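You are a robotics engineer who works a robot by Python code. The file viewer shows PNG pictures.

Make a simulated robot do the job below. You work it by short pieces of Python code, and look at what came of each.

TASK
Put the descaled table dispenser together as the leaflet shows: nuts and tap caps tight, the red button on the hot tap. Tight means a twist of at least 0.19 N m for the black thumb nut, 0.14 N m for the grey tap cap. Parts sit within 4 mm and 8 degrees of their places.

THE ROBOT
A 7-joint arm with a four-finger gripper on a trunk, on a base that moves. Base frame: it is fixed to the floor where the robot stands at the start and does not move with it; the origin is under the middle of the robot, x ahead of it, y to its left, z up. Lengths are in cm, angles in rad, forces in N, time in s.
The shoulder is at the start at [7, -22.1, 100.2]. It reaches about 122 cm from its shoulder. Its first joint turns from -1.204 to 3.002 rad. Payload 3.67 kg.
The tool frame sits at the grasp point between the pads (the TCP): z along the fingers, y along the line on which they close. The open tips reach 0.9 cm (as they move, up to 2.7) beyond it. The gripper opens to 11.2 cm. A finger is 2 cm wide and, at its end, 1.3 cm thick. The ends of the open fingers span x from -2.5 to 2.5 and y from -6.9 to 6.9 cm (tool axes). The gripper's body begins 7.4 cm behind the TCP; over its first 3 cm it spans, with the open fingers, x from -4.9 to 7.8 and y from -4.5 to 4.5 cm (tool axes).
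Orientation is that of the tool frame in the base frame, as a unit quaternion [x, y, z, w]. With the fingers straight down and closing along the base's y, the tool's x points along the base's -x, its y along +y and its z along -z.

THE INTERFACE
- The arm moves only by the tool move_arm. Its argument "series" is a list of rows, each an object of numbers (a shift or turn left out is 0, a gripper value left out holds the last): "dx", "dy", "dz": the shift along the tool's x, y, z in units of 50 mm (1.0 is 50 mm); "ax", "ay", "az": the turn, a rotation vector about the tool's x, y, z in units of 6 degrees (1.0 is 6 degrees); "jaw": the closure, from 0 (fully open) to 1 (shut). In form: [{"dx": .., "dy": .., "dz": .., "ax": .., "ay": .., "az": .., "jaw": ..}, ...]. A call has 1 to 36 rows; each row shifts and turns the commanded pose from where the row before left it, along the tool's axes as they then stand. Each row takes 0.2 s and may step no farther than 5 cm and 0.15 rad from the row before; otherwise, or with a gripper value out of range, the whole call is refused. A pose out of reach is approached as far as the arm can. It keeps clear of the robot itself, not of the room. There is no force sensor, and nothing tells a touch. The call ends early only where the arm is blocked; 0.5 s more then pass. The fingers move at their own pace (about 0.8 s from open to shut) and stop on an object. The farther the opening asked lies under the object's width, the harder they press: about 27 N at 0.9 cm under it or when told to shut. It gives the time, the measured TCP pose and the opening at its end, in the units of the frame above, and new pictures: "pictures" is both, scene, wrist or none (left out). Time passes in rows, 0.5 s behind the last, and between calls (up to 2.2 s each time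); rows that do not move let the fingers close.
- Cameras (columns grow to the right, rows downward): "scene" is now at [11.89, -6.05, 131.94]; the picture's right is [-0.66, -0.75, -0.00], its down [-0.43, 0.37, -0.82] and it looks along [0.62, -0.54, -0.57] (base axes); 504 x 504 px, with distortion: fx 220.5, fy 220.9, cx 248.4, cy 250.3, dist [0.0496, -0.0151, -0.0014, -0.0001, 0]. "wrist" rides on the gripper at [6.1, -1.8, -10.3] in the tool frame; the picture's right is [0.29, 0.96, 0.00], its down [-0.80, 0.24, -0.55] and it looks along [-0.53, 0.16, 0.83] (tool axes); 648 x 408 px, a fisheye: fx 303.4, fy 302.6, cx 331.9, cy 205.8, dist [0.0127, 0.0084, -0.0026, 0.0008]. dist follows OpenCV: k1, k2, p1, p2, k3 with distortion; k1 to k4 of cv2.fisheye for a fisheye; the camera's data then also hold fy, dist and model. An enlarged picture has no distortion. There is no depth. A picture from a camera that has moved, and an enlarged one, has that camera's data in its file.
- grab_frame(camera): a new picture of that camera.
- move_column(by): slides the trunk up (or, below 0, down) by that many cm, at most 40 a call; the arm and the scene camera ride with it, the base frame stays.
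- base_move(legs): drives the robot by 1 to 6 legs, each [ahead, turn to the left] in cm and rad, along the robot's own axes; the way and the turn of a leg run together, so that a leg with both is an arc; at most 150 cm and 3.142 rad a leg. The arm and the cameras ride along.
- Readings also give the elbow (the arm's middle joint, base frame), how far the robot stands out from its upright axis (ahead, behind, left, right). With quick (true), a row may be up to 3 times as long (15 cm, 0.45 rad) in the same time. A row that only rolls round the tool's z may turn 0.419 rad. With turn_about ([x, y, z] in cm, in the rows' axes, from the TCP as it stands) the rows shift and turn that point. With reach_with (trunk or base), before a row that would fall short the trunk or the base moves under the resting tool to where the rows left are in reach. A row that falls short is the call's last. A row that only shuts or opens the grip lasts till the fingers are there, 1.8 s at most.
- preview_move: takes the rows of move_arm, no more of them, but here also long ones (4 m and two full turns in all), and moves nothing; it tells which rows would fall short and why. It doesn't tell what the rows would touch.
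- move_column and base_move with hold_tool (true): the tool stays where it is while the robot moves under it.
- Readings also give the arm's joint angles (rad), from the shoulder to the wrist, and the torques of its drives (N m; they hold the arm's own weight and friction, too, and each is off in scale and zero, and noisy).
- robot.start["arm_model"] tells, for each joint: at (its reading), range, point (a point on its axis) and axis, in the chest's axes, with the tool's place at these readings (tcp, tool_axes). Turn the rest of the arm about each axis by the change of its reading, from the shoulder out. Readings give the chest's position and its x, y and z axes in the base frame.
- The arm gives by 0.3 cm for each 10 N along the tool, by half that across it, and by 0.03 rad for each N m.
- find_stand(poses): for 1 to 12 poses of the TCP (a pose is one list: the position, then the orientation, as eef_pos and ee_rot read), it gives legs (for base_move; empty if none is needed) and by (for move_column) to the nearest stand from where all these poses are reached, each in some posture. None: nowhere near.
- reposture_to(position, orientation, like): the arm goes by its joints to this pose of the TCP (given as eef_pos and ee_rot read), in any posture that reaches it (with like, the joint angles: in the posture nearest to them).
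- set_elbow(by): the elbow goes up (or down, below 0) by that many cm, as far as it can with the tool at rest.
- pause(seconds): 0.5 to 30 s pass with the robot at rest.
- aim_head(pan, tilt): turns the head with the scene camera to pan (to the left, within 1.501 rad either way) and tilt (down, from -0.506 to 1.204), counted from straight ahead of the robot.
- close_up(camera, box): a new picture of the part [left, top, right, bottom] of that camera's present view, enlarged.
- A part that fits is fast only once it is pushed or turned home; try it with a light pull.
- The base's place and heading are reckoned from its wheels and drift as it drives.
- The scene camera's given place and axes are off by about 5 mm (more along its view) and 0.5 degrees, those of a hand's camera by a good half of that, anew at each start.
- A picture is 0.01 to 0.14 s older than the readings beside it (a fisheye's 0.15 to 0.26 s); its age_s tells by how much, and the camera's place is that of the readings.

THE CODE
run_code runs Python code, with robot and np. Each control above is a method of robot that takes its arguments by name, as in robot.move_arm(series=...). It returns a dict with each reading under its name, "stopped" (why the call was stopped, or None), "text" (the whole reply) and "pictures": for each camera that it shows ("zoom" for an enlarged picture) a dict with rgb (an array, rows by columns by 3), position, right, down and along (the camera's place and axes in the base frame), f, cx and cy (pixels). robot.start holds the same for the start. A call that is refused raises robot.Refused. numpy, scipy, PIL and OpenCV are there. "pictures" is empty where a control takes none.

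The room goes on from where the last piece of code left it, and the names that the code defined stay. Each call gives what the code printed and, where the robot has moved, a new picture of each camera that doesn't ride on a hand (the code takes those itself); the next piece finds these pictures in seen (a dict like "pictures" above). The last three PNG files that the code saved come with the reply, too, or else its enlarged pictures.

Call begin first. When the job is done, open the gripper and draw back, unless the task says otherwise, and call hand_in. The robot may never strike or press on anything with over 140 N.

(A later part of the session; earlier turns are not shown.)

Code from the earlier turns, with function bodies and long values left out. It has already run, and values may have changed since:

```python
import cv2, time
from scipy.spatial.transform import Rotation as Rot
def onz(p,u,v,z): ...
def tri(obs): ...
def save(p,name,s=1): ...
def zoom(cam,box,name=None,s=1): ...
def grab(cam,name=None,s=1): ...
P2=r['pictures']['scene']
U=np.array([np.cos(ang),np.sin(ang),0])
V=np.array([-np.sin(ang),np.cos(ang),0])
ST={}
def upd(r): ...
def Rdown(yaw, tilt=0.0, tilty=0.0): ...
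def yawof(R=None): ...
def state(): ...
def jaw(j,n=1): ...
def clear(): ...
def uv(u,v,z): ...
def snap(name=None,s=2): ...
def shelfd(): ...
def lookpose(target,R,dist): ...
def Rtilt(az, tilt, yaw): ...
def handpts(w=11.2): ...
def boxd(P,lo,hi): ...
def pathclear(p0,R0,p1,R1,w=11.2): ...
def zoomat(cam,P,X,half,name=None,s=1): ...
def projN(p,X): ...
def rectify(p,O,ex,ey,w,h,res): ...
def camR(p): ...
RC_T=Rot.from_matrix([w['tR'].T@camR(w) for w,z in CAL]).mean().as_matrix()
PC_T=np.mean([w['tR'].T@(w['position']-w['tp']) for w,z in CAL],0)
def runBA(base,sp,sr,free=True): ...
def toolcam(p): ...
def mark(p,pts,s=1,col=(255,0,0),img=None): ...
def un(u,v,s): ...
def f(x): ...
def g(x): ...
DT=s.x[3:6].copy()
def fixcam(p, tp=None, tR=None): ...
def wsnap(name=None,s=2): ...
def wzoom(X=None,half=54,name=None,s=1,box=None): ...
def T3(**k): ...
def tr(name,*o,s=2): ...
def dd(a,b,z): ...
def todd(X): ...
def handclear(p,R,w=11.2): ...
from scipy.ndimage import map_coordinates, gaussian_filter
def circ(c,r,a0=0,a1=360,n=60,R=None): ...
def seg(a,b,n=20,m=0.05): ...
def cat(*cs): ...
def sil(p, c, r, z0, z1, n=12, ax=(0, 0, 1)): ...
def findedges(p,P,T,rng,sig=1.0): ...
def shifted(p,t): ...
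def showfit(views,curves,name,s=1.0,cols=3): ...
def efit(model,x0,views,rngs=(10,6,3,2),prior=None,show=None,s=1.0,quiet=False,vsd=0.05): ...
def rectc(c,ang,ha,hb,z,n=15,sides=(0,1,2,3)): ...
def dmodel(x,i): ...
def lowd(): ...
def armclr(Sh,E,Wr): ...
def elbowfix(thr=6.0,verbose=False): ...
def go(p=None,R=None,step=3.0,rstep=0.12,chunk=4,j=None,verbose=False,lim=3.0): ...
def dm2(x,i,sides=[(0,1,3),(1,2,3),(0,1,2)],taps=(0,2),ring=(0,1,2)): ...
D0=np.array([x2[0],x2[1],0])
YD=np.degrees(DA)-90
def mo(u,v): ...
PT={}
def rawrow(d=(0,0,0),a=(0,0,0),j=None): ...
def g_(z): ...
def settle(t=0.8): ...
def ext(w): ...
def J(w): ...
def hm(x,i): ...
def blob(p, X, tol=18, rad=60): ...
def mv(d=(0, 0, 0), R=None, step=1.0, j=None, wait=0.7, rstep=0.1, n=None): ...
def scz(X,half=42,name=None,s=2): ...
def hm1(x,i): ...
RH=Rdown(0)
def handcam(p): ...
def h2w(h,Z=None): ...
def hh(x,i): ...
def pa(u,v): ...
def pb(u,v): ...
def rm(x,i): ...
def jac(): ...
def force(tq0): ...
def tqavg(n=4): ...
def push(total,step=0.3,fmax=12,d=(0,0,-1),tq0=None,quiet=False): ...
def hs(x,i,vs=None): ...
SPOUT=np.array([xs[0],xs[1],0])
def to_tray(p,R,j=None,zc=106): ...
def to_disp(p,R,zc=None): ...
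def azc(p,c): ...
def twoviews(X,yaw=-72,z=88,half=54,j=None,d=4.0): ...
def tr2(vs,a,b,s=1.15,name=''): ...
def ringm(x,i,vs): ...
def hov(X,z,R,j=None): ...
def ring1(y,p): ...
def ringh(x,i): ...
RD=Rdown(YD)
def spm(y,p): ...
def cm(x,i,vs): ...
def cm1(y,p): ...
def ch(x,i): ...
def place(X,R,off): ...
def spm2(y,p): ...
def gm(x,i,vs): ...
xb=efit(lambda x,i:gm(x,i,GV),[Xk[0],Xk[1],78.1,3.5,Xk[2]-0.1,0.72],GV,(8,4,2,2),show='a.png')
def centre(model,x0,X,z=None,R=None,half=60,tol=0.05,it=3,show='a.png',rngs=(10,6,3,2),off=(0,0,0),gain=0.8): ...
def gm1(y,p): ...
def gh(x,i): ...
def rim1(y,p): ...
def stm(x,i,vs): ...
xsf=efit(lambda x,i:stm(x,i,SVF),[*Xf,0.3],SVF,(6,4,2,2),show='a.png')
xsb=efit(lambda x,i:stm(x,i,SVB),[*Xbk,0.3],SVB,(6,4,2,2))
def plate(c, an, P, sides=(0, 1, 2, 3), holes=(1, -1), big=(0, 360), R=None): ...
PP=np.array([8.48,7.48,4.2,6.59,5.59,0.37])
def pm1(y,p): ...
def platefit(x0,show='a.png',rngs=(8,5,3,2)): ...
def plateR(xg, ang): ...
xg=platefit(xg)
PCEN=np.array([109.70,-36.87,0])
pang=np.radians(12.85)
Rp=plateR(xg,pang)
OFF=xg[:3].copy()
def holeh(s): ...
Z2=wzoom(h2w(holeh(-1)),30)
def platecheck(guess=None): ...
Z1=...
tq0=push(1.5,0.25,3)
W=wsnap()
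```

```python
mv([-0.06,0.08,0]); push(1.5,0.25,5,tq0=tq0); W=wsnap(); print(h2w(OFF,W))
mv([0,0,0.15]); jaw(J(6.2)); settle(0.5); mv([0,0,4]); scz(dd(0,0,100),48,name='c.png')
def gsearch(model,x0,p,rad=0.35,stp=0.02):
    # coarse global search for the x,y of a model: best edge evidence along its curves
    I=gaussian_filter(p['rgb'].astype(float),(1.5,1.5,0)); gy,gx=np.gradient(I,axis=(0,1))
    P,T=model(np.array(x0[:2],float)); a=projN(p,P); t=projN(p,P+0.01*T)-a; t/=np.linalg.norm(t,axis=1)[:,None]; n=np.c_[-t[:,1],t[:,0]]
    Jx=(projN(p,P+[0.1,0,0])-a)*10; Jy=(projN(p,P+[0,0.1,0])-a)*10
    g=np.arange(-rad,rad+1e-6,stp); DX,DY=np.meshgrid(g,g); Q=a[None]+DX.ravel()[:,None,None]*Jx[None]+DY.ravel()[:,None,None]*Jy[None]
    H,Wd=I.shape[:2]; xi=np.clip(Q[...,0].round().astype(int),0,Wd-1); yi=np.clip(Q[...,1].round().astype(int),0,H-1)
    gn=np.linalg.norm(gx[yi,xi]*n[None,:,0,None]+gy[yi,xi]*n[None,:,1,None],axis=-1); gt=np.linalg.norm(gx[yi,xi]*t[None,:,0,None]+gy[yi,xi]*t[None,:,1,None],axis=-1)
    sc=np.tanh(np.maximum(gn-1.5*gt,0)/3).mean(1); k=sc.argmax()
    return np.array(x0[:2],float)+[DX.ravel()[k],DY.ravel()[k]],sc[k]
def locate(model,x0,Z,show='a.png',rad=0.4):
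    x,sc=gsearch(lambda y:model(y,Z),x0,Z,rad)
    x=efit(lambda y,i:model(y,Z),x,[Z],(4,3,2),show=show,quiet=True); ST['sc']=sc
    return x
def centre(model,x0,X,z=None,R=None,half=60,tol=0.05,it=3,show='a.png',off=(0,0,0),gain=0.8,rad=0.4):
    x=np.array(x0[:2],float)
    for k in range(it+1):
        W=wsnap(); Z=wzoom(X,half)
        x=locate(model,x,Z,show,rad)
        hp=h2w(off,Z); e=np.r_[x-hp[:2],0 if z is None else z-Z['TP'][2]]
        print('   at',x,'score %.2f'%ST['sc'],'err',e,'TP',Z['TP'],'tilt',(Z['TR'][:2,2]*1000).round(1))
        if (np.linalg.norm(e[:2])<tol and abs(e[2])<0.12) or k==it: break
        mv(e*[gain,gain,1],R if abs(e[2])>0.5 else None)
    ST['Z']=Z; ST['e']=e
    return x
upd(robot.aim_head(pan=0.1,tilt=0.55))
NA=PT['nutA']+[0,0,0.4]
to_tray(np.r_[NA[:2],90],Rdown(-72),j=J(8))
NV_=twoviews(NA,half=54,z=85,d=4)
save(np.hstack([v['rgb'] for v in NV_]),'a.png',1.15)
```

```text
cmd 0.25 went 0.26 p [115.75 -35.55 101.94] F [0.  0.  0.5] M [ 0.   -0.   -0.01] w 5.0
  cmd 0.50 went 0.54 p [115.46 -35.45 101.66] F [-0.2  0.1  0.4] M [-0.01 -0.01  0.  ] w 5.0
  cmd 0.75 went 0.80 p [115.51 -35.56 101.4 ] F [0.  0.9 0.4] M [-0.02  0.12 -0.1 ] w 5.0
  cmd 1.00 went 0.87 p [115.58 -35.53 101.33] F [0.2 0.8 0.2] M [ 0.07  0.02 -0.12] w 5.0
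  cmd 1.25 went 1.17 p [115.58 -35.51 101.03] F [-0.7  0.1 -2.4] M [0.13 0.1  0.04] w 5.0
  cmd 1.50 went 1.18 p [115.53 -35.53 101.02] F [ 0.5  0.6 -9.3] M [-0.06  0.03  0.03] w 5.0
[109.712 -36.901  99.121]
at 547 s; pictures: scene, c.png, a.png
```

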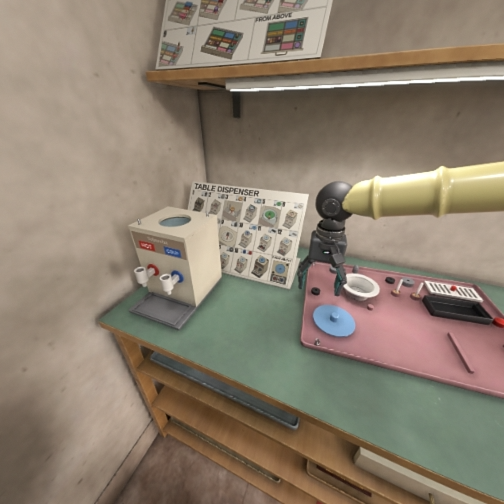

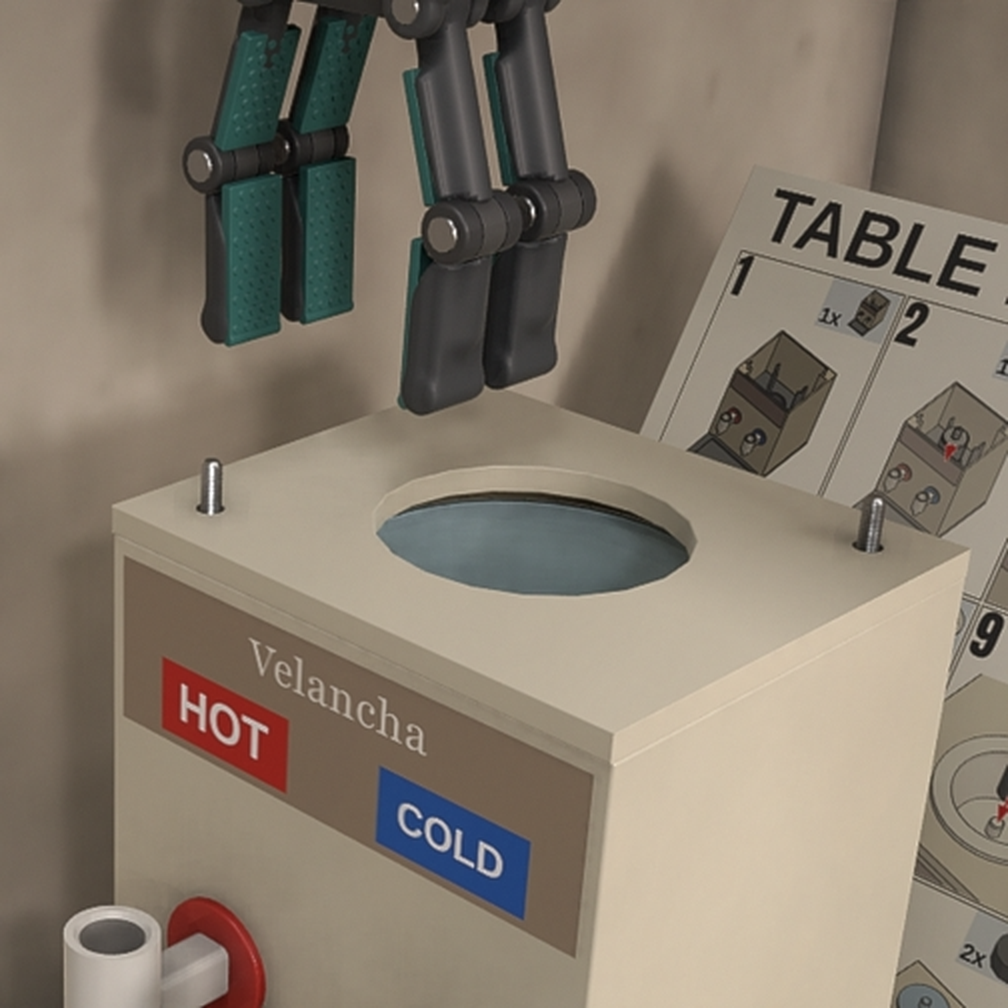

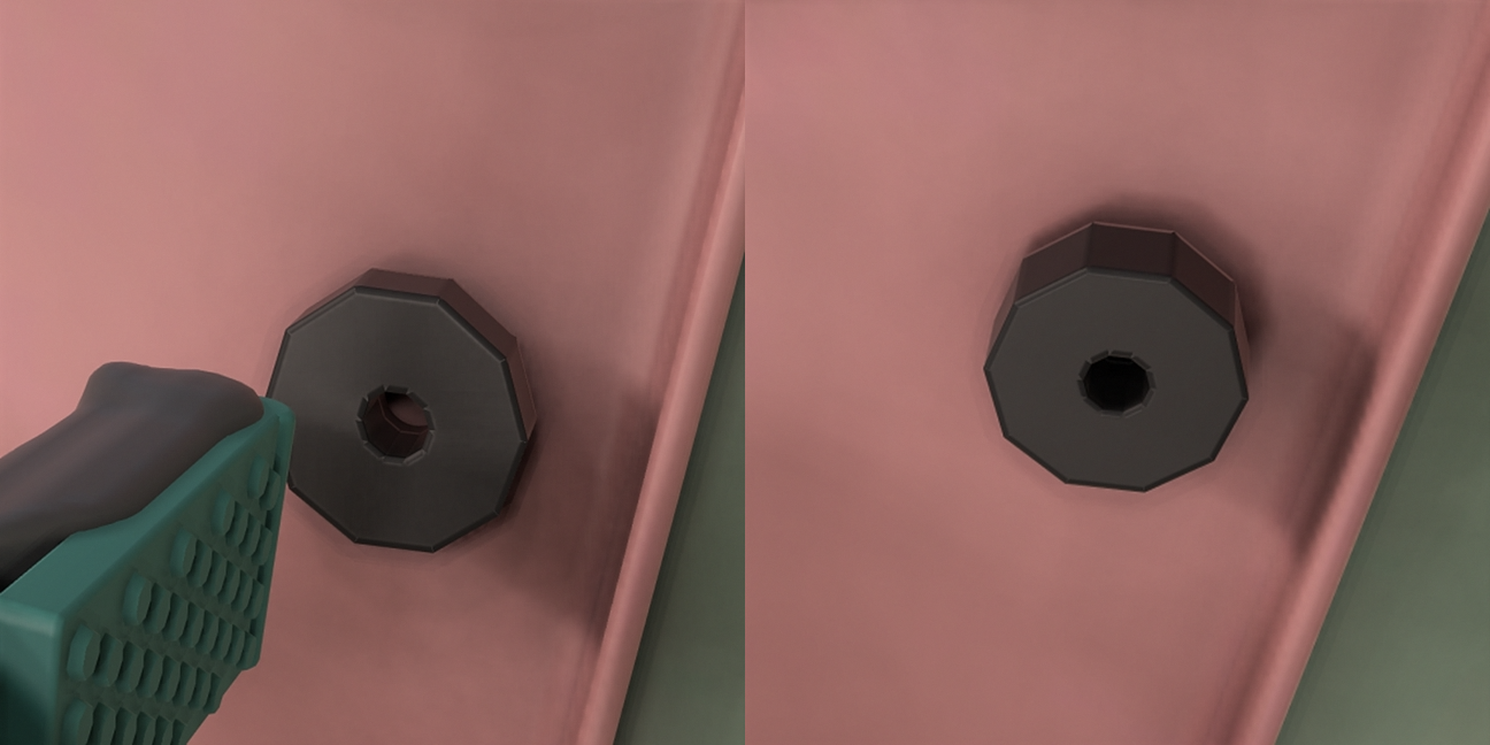

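```python
def poly(c,R,ph,N=10,n=5,keep=None,Rm=None):
    K=[R*np.array([np.cos(ph+2*np.pi*k/N),np.sin(ph+2*np.pi*k/N),0]) for k in range(N+1)]
    P,T=cat(*[seg(K[k],K[k+1],n,0.15) for k in range(N) if keep is None or keep(np.degrees(ph+2*np.pi*(k+0.5)/N))])
    if Rm is not None: P=P@Rm.T; T=T@Rm.T
    return P+np.array(c,float),T
def adiff(a,b): return (a-b+180)%360-180
Xn=tr2(NV_,(396,425),(1117,384),name='nut'); Vx=tr2(NV_,(526,441),(1249,399),name='vertex'); print(np.linalg.norm((Vx-Xn)[:2]))
ph0=np.arctan2(*(Vx-Xn)[1::-1])
def polyk(c,R,ph,ks,N=10,n=5):
    K=lambda k:np.array(c,float)+R*np.array([np.cos(ph+2*np.pi*k/N),np.sin(ph+2*np.pi*k/N),0])
    return cat(*[seg(K(k),K(k+1),n,0.15) for k in ks])
def sides(ph,az,lo,hi,N=10): return [k for k in range(N) if lo<=abs(adiff(np.degrees(ph+2*np.pi*(k+0.5)/N),az))<=hi]
def nm(x,i,vs,ph):
    az=azc(vs[i],Xn); return cat(polyk(x[:3],x[3],x[4],sides(ph,az,95,180)),polyk([x[0],x[1],x[5]],x[3],x[4],sides(ph,az,0,60)))
xn=efit(lambda x,i:nm(x,i,NV_,ph0),[*Xn,1.5,ph0,Xn[2]-1.0],NV_,(8,4,2,2),show='a.png'); print(np.degrees(xn[4]))
for u,v in[(660,480),(610,700)]: X=onz(NV_[0],*un(u,v,1.15),77.3); print('rim',X, (X-xn[:3])@[np.cos(0.33),np.sin(0.33),0])
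scz(Xn,42,'c.png',2);
```

```text
nut [ 74.655 -57.142  77.586] [0.019 0.019]
vertex [ 75.843 -56.493  77.623] [0.025 0.025]
1.3538037946529178
fit [ 74.629 -57.097  77.537   1.51    0.483  76.923] n 48 med|r| 0.22 inl 0.83 vshift 0.035
27.691325599277796
rim [ 77.232 -56.133  77.3  ] 2.7745508432368755
rim [ 78.139 -58.568  77.3  ] 2.84455706524524
at 547 s; pictures: a.png, c.png
```

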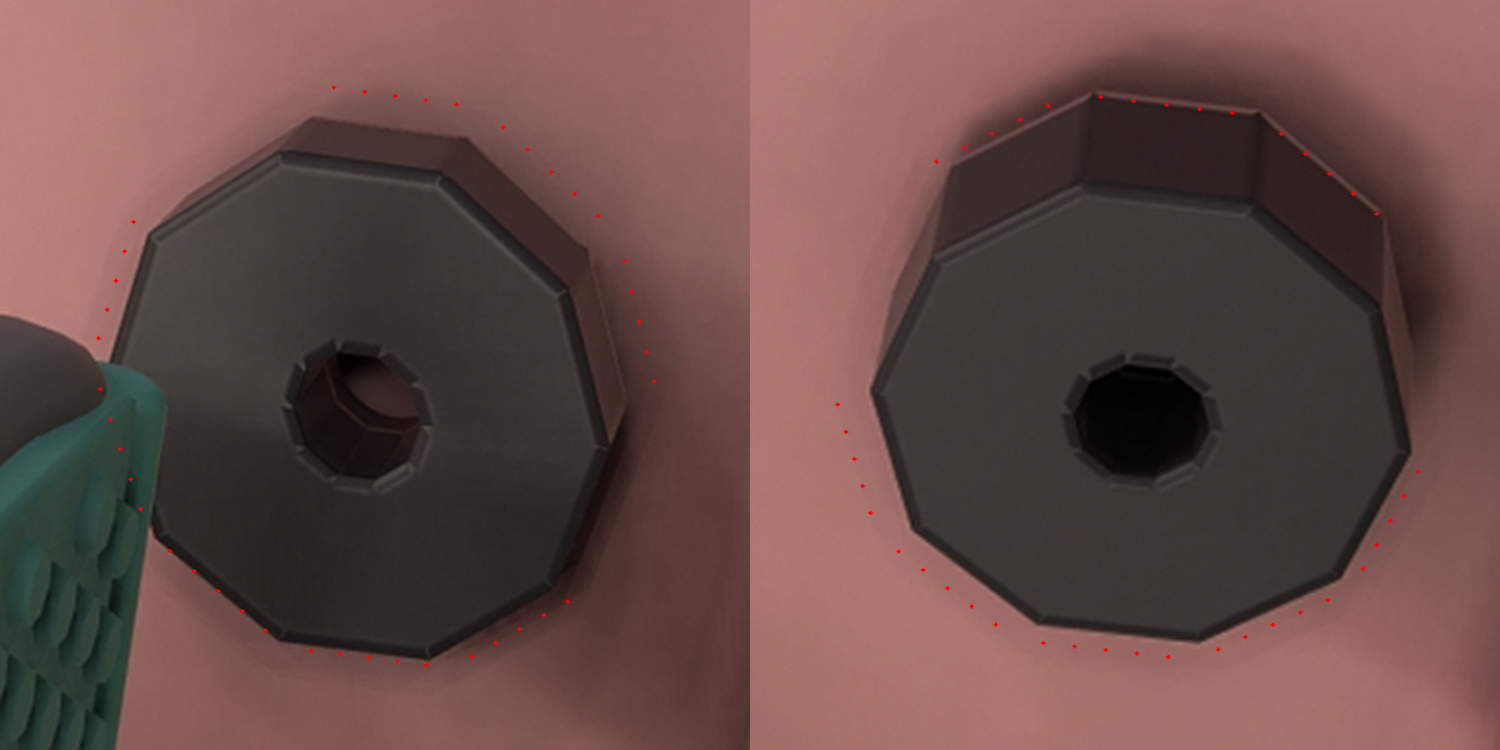

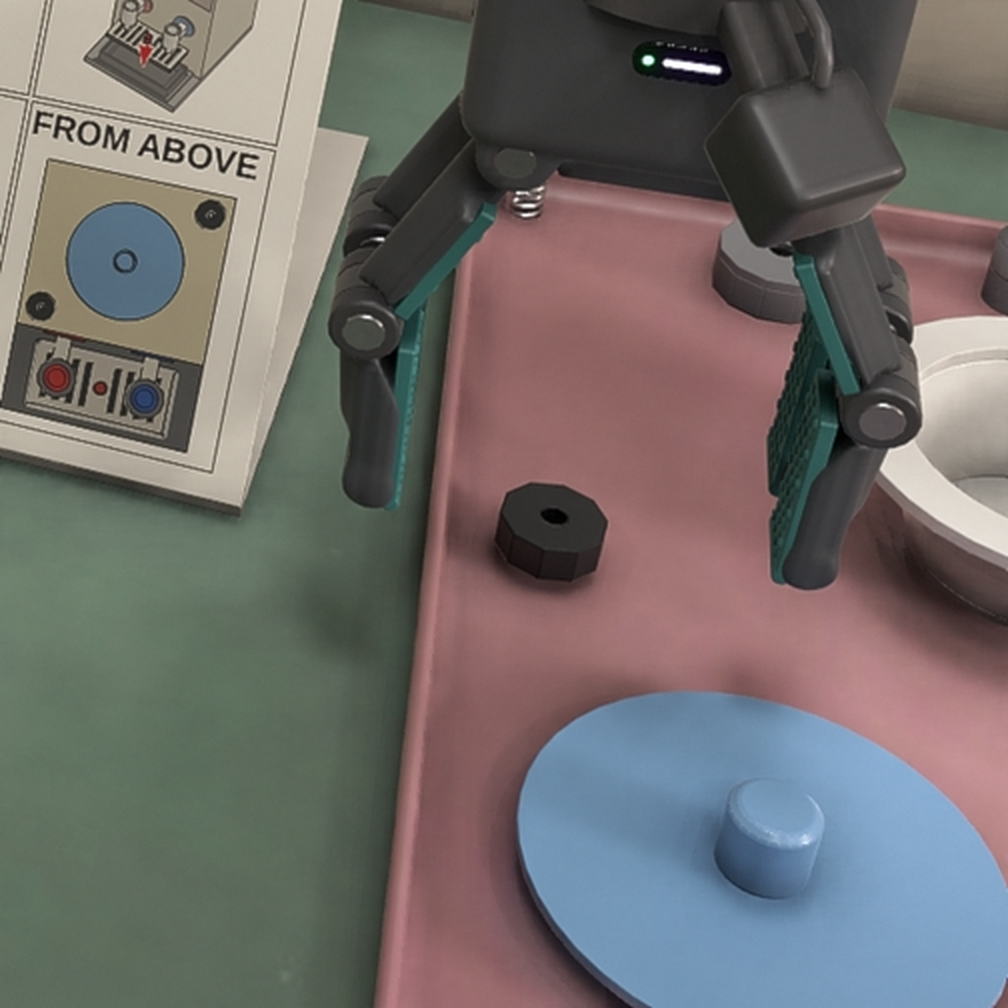

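```python
xn=efit(lambda x,i:nm(x,i,NV_,ph0),[*Xn,1.36,ph0,Xn[2]-0.9],NV_,(6,4,2,2),show='a.png'); print(np.degrees(xn[4]))
S=grab('scene'); Zc=zoom('scene',[160,90,244,174],'b.png',1.5)
save(cv2.resize(P2['rgb'][140:224,150:234],(756,756),interpolation=cv2.INTER_CUBIC),'c.png')
```

```text
fit [ 74.646 -57.136  77.61    1.364   0.482  76.672] n 78 med|r| 0.09 inl 0.97 vshift 0.023
27.64291574487516
at 547 s; pictures: a.png, b.png, c.png
```

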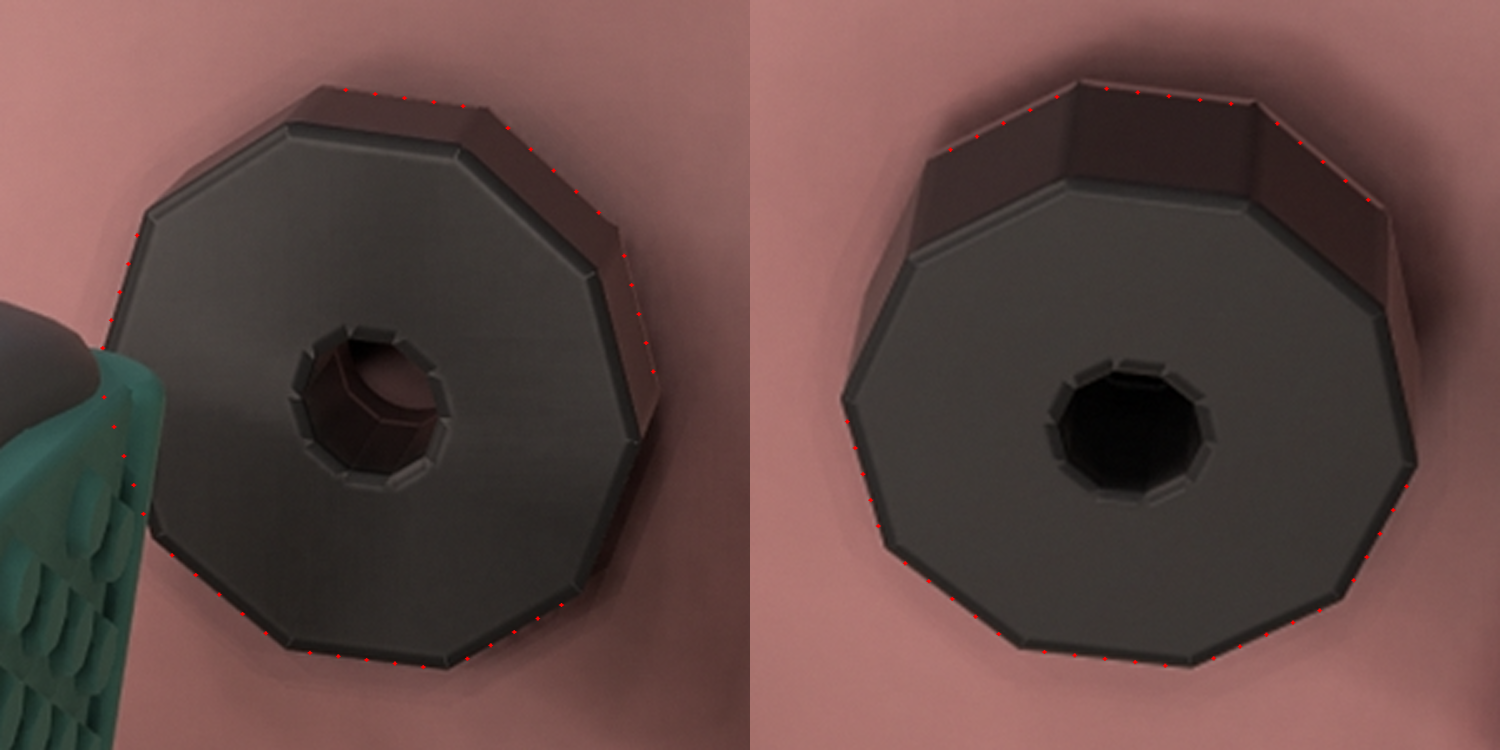

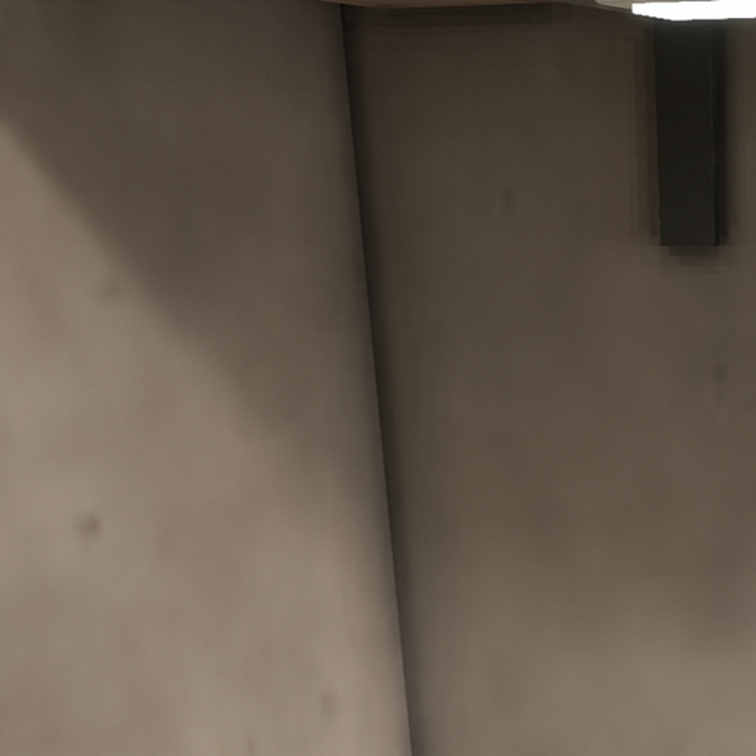

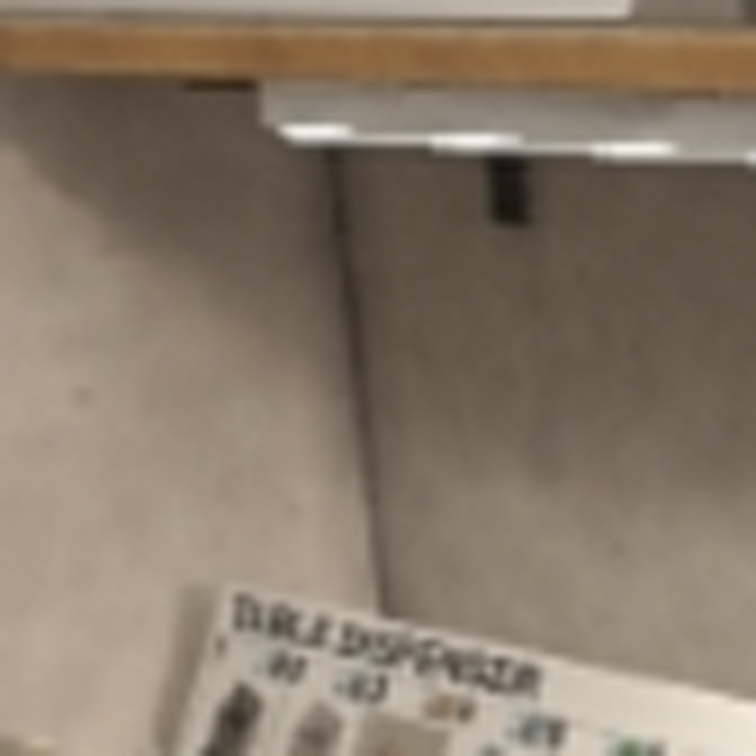

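```python
X,r=tri([(Zc,90/1.5,526/1.5),(P2,150+84.5/9-.5,140+395.5/9-.5)]); print('wall spot uv',X@U,X@V,X[2],r)
NUT=dict(R=1.364,h=0.94,top=77.62)
def nut1(ph):
    def f(y,p):
        az=azc(p,xref); return cat(polyk([y[0],y[1],NUT['top']],NUT['R'],ph,sides(ph,az,110,180)),polyk([y[0],y[1],NUT['top']-NUT['h']],NUT['R'],ph,sides(ph,az,0,50)),circ([y[0],y[1],NUT['top']-0.04],0.345,n=12))
    return f
xref=xn[:3]; Rn=Rdown(19)
hov(xn,84,Rn,j=J(3.4)); hov(xn,81.5,Rn); settle()
x=centre(nut1(xn[4]),xn,xn[:3],it=2,tol=0.07)
tq0=tqavg(2); mv([0,0,79.55-ST['Z']['TP'][2]],step=0.7); print(force(tq0))
x=centre(nut1(xn[4]),x,xn[:3],it=2,tol=0.07,z=79.55); print(force(tq0)); save(ST['W'],'b.png',2)
```

```text
wall spot uv 112.78719015322886 -76.82527977043506 114.62358655898706 [0.117 0.117]
   at [ 74.652 -56.854] score 0.81 err [-0.104  0.192  0.   ] TP [ 74.756 -57.045  81.387] tilt [0.  1.9]
   at [ 74.738 -56.898] score 0.76 err [-0.054 -0.003  0.   ] TP [ 74.793 -56.894  81.353] tilt [-0.3  1.5]
[  1.719   0.958 -17.057  -0.191   0.052  -0.013]
   at [ 74.691 -56.923] score 0.80 err [ 0.026  0.015 -0.973] TP [ 74.666 -56.938  80.523] tilt [13.7  3.1]
   at [ 74.773 -56.95 ] score 0.76 err [ 0.079 -0.069 -0.9  ] TP [ 74.694 -56.881  80.45 ] tilt [28.6  4.7]
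   at [ 74.721 -56.889] score 0.84 err [ 0.091  0.054 -0.841] TP [ 74.63  -56.943  80.391] tilt [41.7 12.4]
[  8.388  -0.66  -55.213  -0.553   0.398   0.074]
at 559 s; pictures: scene, a.png, b.png
```

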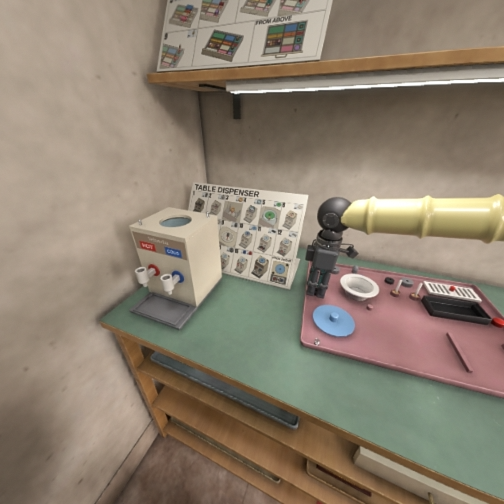

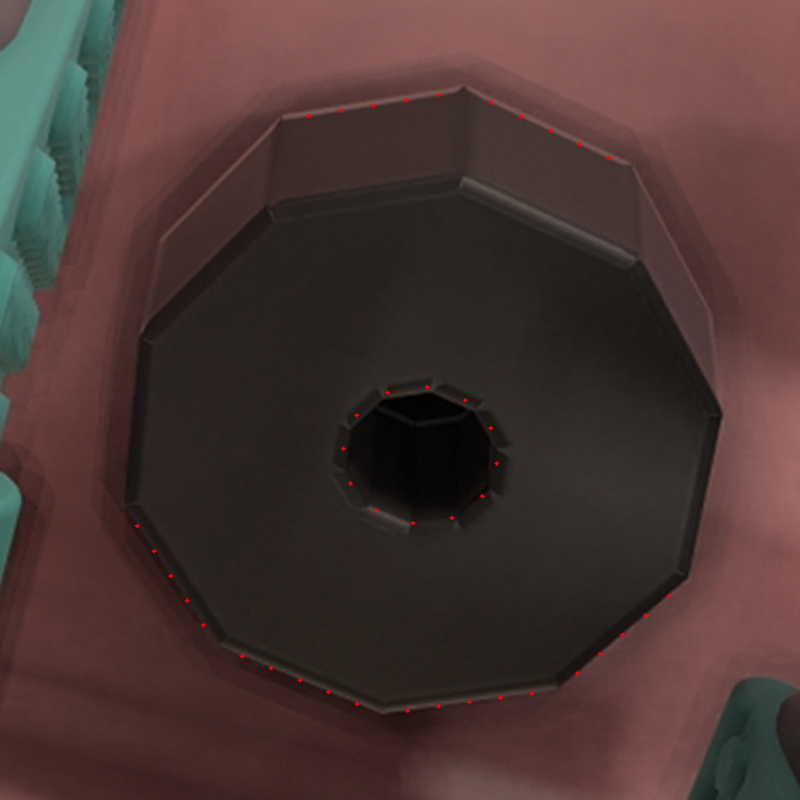

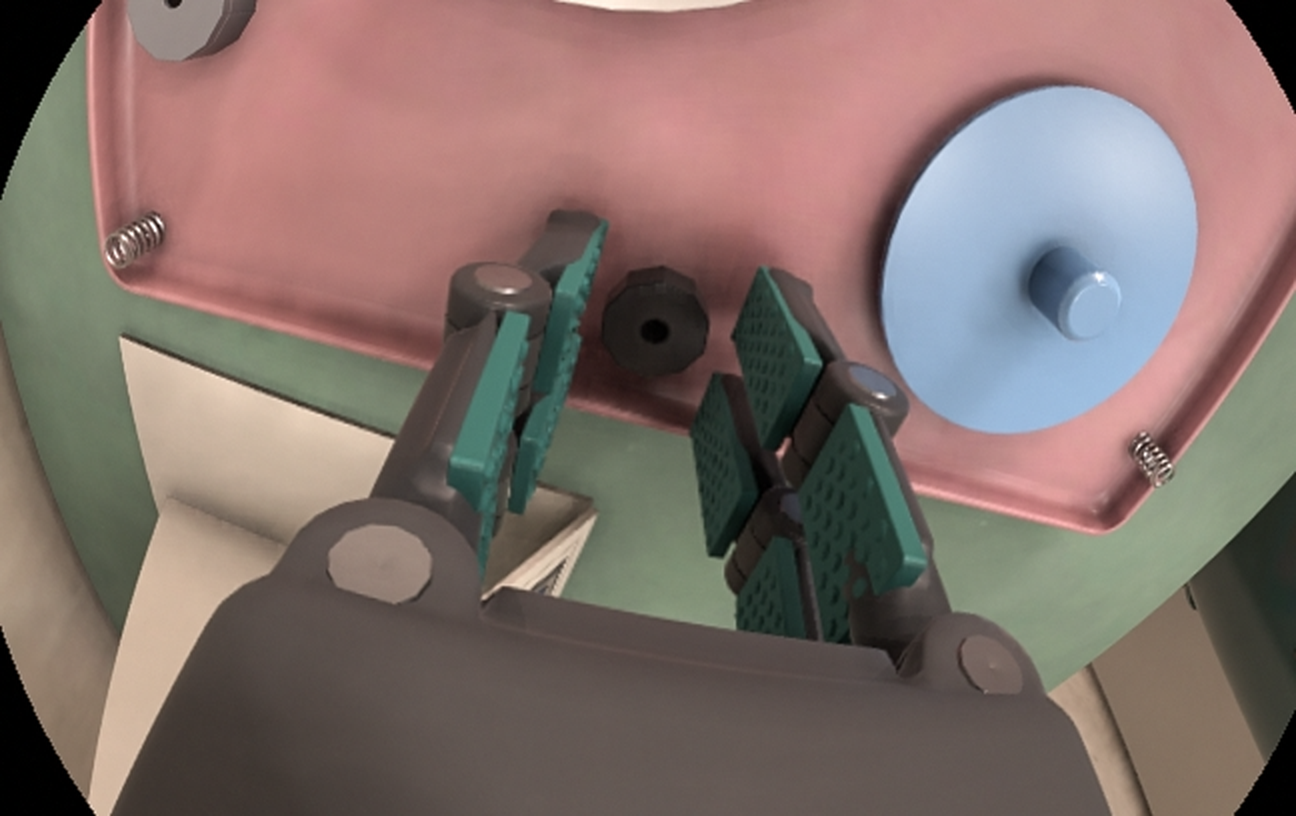

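```python
mv([0,0,3.0],step=1.0); print(force(tq0),ST['p']); mv([0,0,2.0],Rn); state(); print(force(tq0))
class Blocked(Exception): pass
def down(z,tq0=None,fmax=4,step=0.5,coarse=None):
    # lower the TCP to height z; stops and eases off on contact
    tq0=tqavg(2) if tq0 is None else tq0
    tot=ST['p'][2]-z; n=max(1,int(np.ceil(abs(tot)/step)))
    for i in range(n):
        mv([0,0,-tot/n],wait=0); F=force(tq0)
        if F[2]<-fmax or np.hypot(F[0],F[1])>fmax+4:
            print('contact',F[:3],ST['p']); mv([0,0,0.5+abs(F[2])/25]); raise Blocked()
    settle(0.6); return tq0
def centre(model,x0,X,half=60,tol=0.05,it=3,show='a.png',off=(0,0,0),gain=0.8,rad=0.4,R=None):
    x=np.array(x0[:2],float); tq0=ST['tq'].copy()
    for k in range(it+1):
        W=wsnap(); Z=wzoom(X,half)
        x=locate(model,x,Z,show,rad)
        hp=h2w(off,Z); e=np.r_[x-hp[:2],0]
        print('   at',x,'score %.2f'%ST['sc'],'err',e[:2],'TP',Z['TP'],'tilt',(Z['TR'][:2,2]*1000).round(1))
        if np.linalg.norm(e[:2])<tol or k==it: break
        mv(e*gain)
        F=force(tq0)
        if np.linalg.norm(F[:3])>5: print('contact while centring',F[:3]); mv(-e*gain); raise Blocked()
    ST['Z']=Z; ST['e']=e
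    return x
W=wsnap('b.png'); x=centre(nut1(xn[4]),x,xn[:3],it=0)
```

```text
[ 0.082  0.15  -0.622 -0.069 -0.021 -0.016] [ 74.84 -57.14  80.9 ]
t 562.1 p [ 74.86 -57.04  82.77] yaw 19.23 zaxis [ 0.002  0.    -1.   ] w 3.37 
  q [ 2.105  0.726  1.157  1.922 -1.216 -1.403 -0.318] tq [39.56 -7.22 17.29 -8.04  0.08  0.18 -0.26] elbow [27.26, -54.24, 111.55] chest [53.75, 9.71, 91.91]
[ 0.258 -0.312 -0.249  0.039  0.065  0.008]
   at [ 74.716 -56.89 ] score 0.81 err [-0.178  0.109] TP [ 74.894 -56.999  82.831] tilt [ 1.3 -1.8]
at 562 s; pictures: scene, b.png, a.png
```

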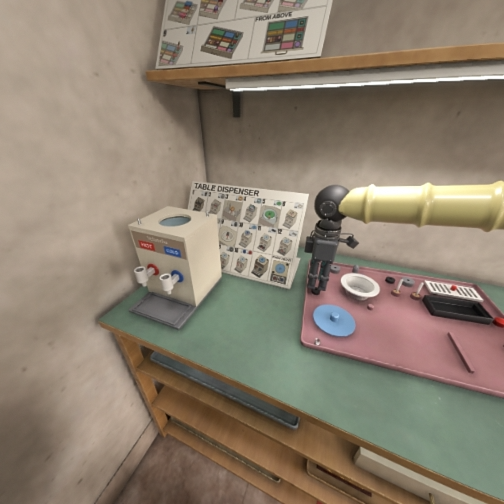

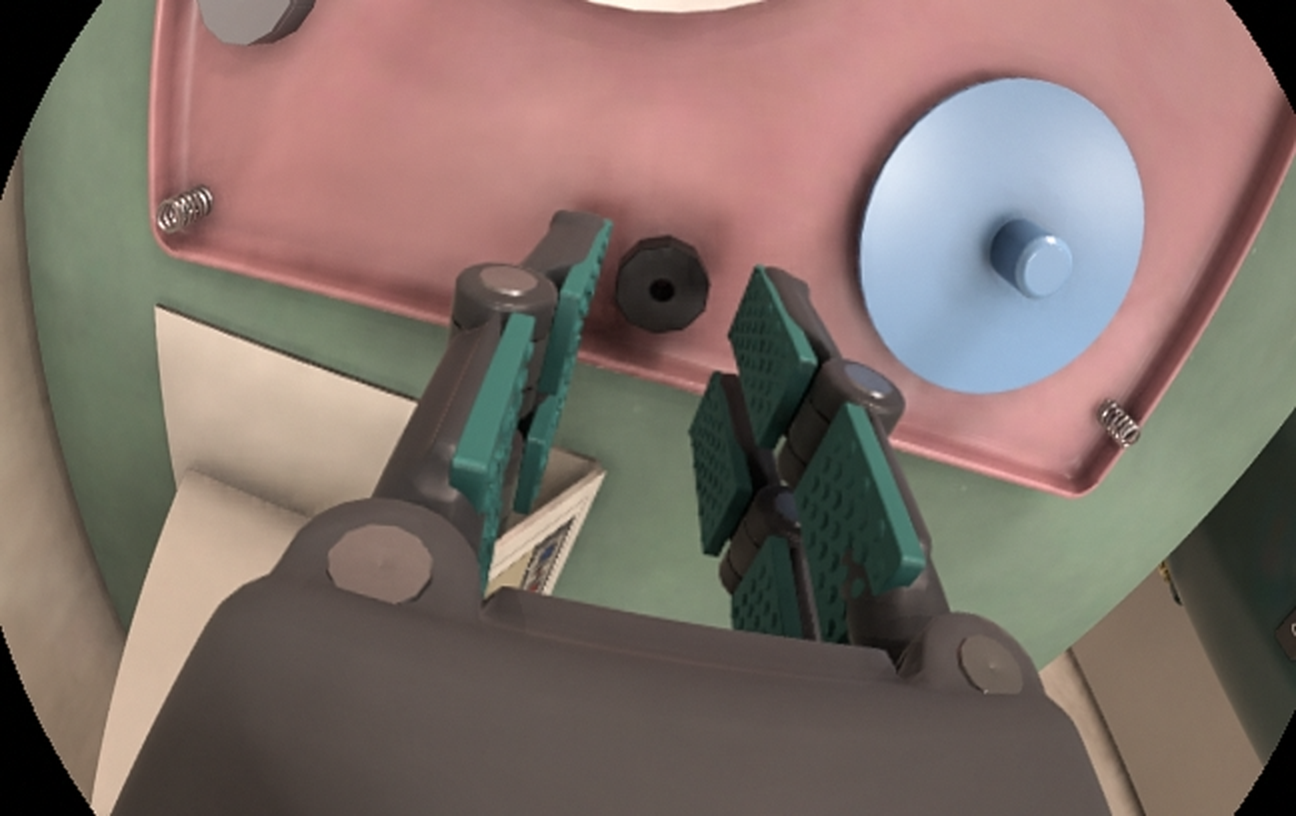

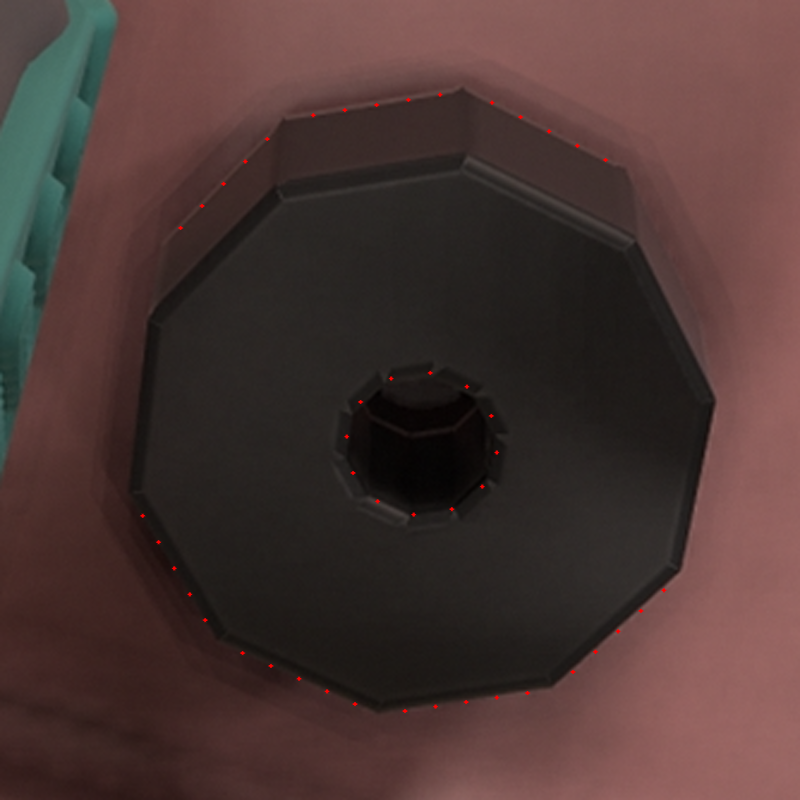

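```python
DT=DT+RC_T.T@np.array([0.09,-0.035,0]); PCAM=PC_T+RC_T@DT
sh=RD@RH.T@np.array([-0.09,-0.035,0]); D0=D0+sh; SPOUT=SPOUT+sh; xsf[:3]+=sh; xsb[:3]+=sh; PCEN=PCEN+sh
o=np.array([1.4,0,0]); mv(np.r_[x-h2w(o)[:2],-1.5])
x=centre(nut1(xn[4]),x,xn[:3],it=1,tol=0.08,off=o)
tq0=down(79.55); jaw(J(2.8)); jaw(J(2.2)); settle(0.5); print(ST['w'],force(tq0))
d=-3.0*np.array([np.cos(0.33),np.sin(0.33),0])
mv([0,0,0.4]); mv(d); push(0.9,0.15,1.0,tq0=tq0,quiet=True); print(ST['p']); jaw(J(3.6)); settle(0.5)
mv(np.r_[1.4*np.cos(0.33),1.4*np.sin(0.33),0.6])
xref=np.r_[x+d[:2],77.6]; W=wsnap(); Z=wzoom(xref,60,'b.png')
def nutfit(Z,x0,top,ph0=None,show='a.png',rad=0.4,N=10,P=NUT):
    az=azc(Z,x0); best=None
    for ph in (np.radians(np.arange(0,360/N,4)) if ph0 is None else [ph0]):
        m=lambda y,ph=ph:cat(polyk([y[0],y[1],top],P['R'],ph,sides(ph,az,110,180,N),N),polyk([y[0],y[1],top-P['h']],P['R'],ph,sides(ph,az,0,50,N),N))
        x,sc=gsearch(m,x0,Z,rad)
        if best is None or sc>best[0]: best=(sc,x,ph)
    sc,x,ph=best; s1=sides(ph,az,110,180,N); s2=sides(ph,az,0,50,N)
    r=efit(lambda y,i:cat(polyk([y[0],y[1],top],P['R'],y[2],s1,N),polyk([y[0],y[1],top-P['h']],P['R'],y[2],s2,N)),[*x,ph],[Z],(5,3,2),show=show,quiet=True)
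    ST['sc']=sc
    return r
r=nutfit(Z,xref,77.65); print(r,np.degrees(r[2]),ST['sc'])
```

```text
at [ 74.612 -56.91 ] score 0.88 err [-0.053 -0.031] TP [ 73.343 -57.34   81.248] tilt [ 1.1 -1.3]
2.64 [-0.811  0.375  0.18  -0.09  -0.156 -0.016]
[ 70.65 -58.17  79.36]
[ 71.829 -57.641   0.487] 27.879860525483767 0.8104076594984146
at 579 s; pictures: scene, b.png, a.png
```

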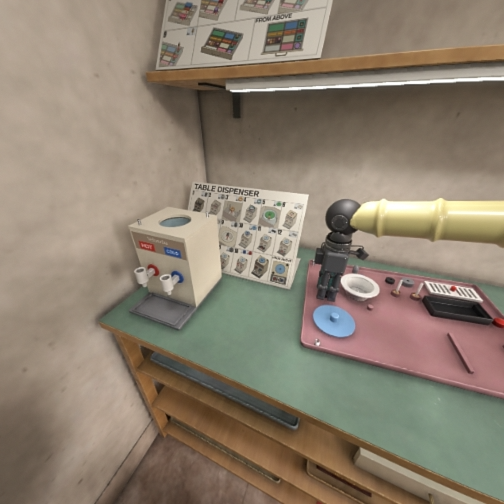

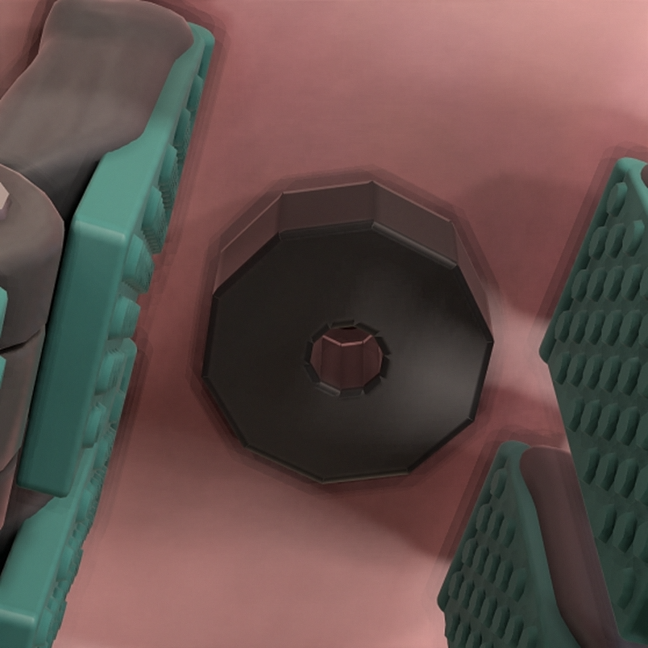

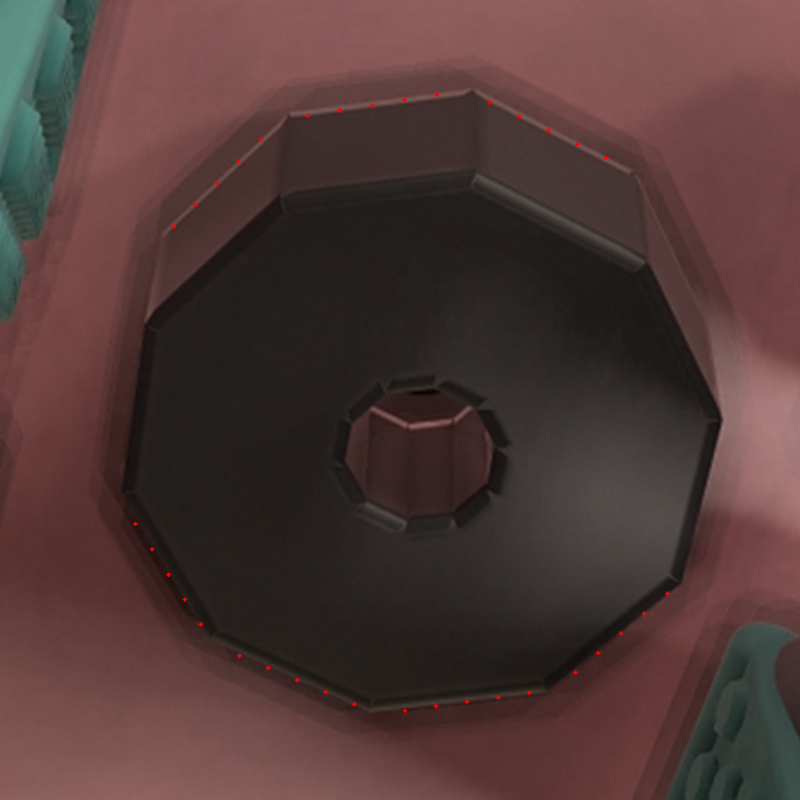

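```python
def nutgrip(r,yaw0,ztcp=79.5,P=NUT,N=10,wopen=3.6):
    yaw=yaw0+adiff((np.degrees(r[2])-90-yaw0)*N,0)/N; print('yaw',yaw)
    mv(np.r_[r[:2]-ST['p'][:2],0],Rdown(yaw))
    for it in range(3):
        W=wsnap(); Z=wzoom(np.r_[r[:2],P['top']],60); r=nutfit(Z,r,P['top'],r[2],N=N,P=P); e=r[:2]-Z['TP'][:2]; print(r,e,ST['sc'],yawof(Z['TR']))
        if np.linalg.norm(e)<0.07 or it==2: break
        mv(np.r_[0.8*e,0])
    tq0=down(ztcp,step=0.4); jaw(J(2*P['R'])); jaw(1); settle(0.6); W=wsnap(); zg=W['TP'][2]; print('w',ST['w'],force(tq0),zg)
    mv([0,0,3]); return zg
def nutinhand(ztop,P=NUT,N=10,show='a.png',ph=np.pi/2):
    W=wsnap(); Z=wzoom(h2w([0,0,ztop]),60); Hc=handcam(Z); az=azc(Hc,[0,0]); s1=sides(ph,az,135,180,N); s2=sides(ph,az,0,45,N)
    def m(y,i):
        R=Rot.from_rotvec([y[4]/10,y[5]/10,0]).as_matrix()
        A,T=cat(polyk([0,0,0],P['R'],y[3],s1,N),polyk([0,0,-P['h']],P['R'],y[3],s2,N),circ([0,0,-0.04],P.get('hole',0.345),n=12))
        return A@R.T+y[:3],T@R.T
    y=efit(m,[0,0,ztop,ph,0,0],[Hc],(10,6,3,2),prior=[1,1,.03,1,.1,.1],show=show); return y
NUT['top']=77.65
zg=nutgrip(r,19); yg=nutinhand(NUT['top']-zg)
```

```text
yaw 9.879860525483764
[ 71.826 -57.806   0.45 ] [-0.003  0.032] 0.8794203654447293 9.85966774090142
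w 2.4 [-0.344  0.179  0.017 -0.03  -0.036 -0.027] 79.47185945096565
fit [ 0.03   0.031 -1.839  1.561 -0.032  0.049] n 31 med|r| 0.23 inl 0.81
at 586 s; pictures: scene, a.png
```

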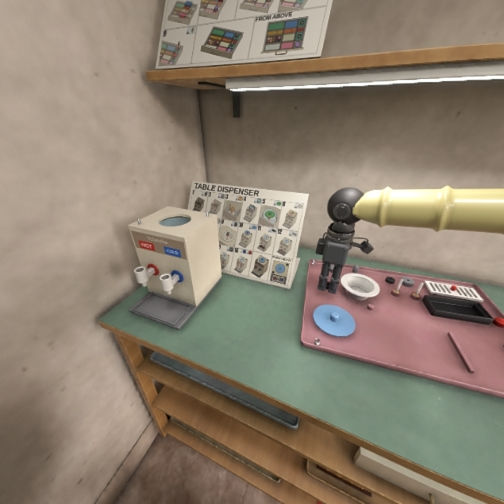

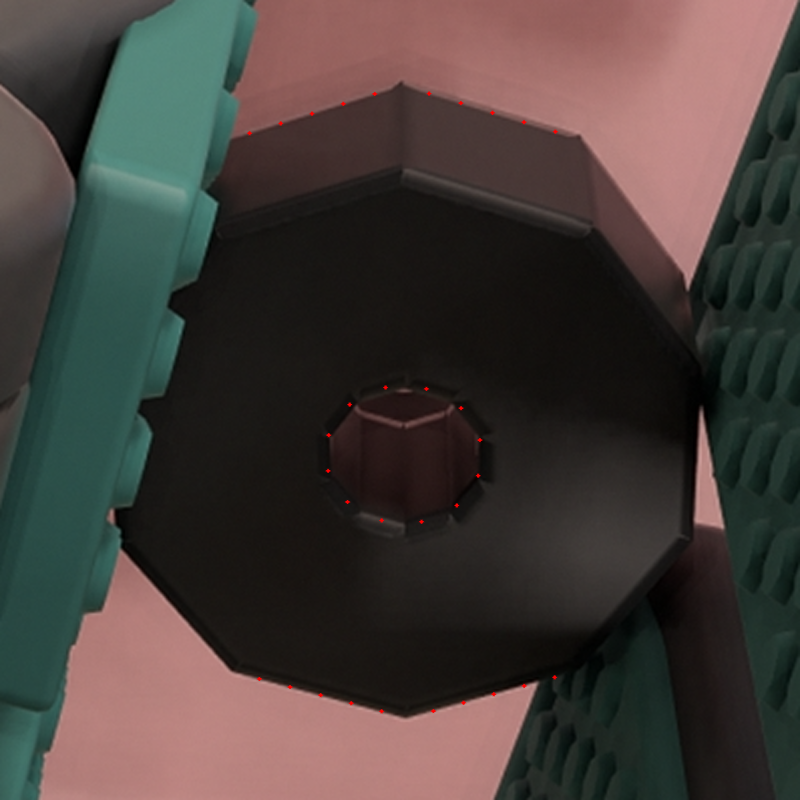

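```python
OFF=np.array([yg[0],yg[1],76.38-zg]); PTOP=99.13
go(ST['p']+[0,0,10]); go(uv(64,-58,98)); go(uv(82,-52,108),Rdown(50)); R100=Rdown(YD+180)
print(go(place(np.r_[xsf[:2],104.0],R100,OFF),R100)); settle(); state()
W=wsnap('b.png'); Zs=wzoom(np.r_[xsf[:2],100],54); Zp=wzoom(box=[170,0,490,320])
def stud1(y,p):
    az=azc(p,y); return cat(sil(p,y[:2],0.292,99.3,100.4,10),circ([y[0],y[1],100.63],0.195,n=12),circ([y[0],y[1],100.5],0.292,az+110,az+250,n=8))
s=locate(stud1,xsf,Zs,'a.png'); print(s,ST['sc'])
def vis(p,P,T,hide=None):
    # drop model points hidden by the hand (rough outline in the hand frame)
    Ph=(P-p['TP'])@p['TR']@RH; c=RH@PCAM; ok=np.ones(len(P),bool); w=p['w']
    for z in np.arange(-2.9,7.6,0.4):
        t=(z-c[2])/(Ph[:,2]-c[2]); Q=c+(Ph-c)*t[:,None]; act=Ph[:,2]<z
        yo=w/2+(1.55 if z<1.5 else 2.3) if z<3 else max(3.9,w/2+2.3); yi=w/2-0.2
        ok&=~(act&(np.abs(Q[:,0])<2.75)&(np.abs(Q[:,1])<yo)&(np.abs(Q[:,1])>yi))
        if hide is not None and hide[1]<=z<=hide[2]: ok&=~(act&(np.hypot(Q[:,0],Q[:,1])<hide[0]))
    t=(7.2-c[2])/(Ph[:,2]-c[2]); Q=c+(Ph-c)*t[:,None]; ok&=~((Q[:,0]>-3.2)&(np.abs(Q[:,1])<4.7))
    a=projN(p,P); H,Wd=p['rgb'].shape[:2]; ok&=(a[:,0]>8)&(a[:,1]>8)&(a[:,0]<Wd-8)&(a[:,1]<H-8)
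    return ok
def masked(fn,x0,p,hide=None):
    ok=vis(p,*fn(np.array(x0,float)),hide)
    def g(y): P,T=fn(y); return P[ok],T[ok]
    return g
HN=(1.6,-3.2,-1.7)
fn=masked(lambda y:plate([y[0],y[1],PTOP],y[2]/10,PP,holes=()),[*PCEN[:2],pang*10],Zp,HN)
xq=efit(lambda y,i:fn(y),[*PCEN[:2],pang*10],[Zp],(5,3,2),show='c.png'); print(np.degrees(xq[2]/10),s-xq[:2])
```

```text
11.20466740721863
t 597.6 p [114.51 -30.01 107.27] yaw 103.07 zaxis [-0.     0.003 -1.   ] w 2.4 
  q [ 2.119 -0.147  1.62   1.131 -1.058 -1.758 -1.524] tq [42.52 14.06 14.29 -9.69  0.09  0.22 -0.24] elbow [68.52, -39.59, 118.78] chest [53.83, 9.6, 92.02]
[114.865 -29.933] 0.7493144355087419
fit [109.652 -36.734   2.234] n 70 med|r| 0.19 inl 0.93 
12.797165533655127 [5.213 6.802]
at 598 s; pictures: scene, b.png, a.png, c.png
```

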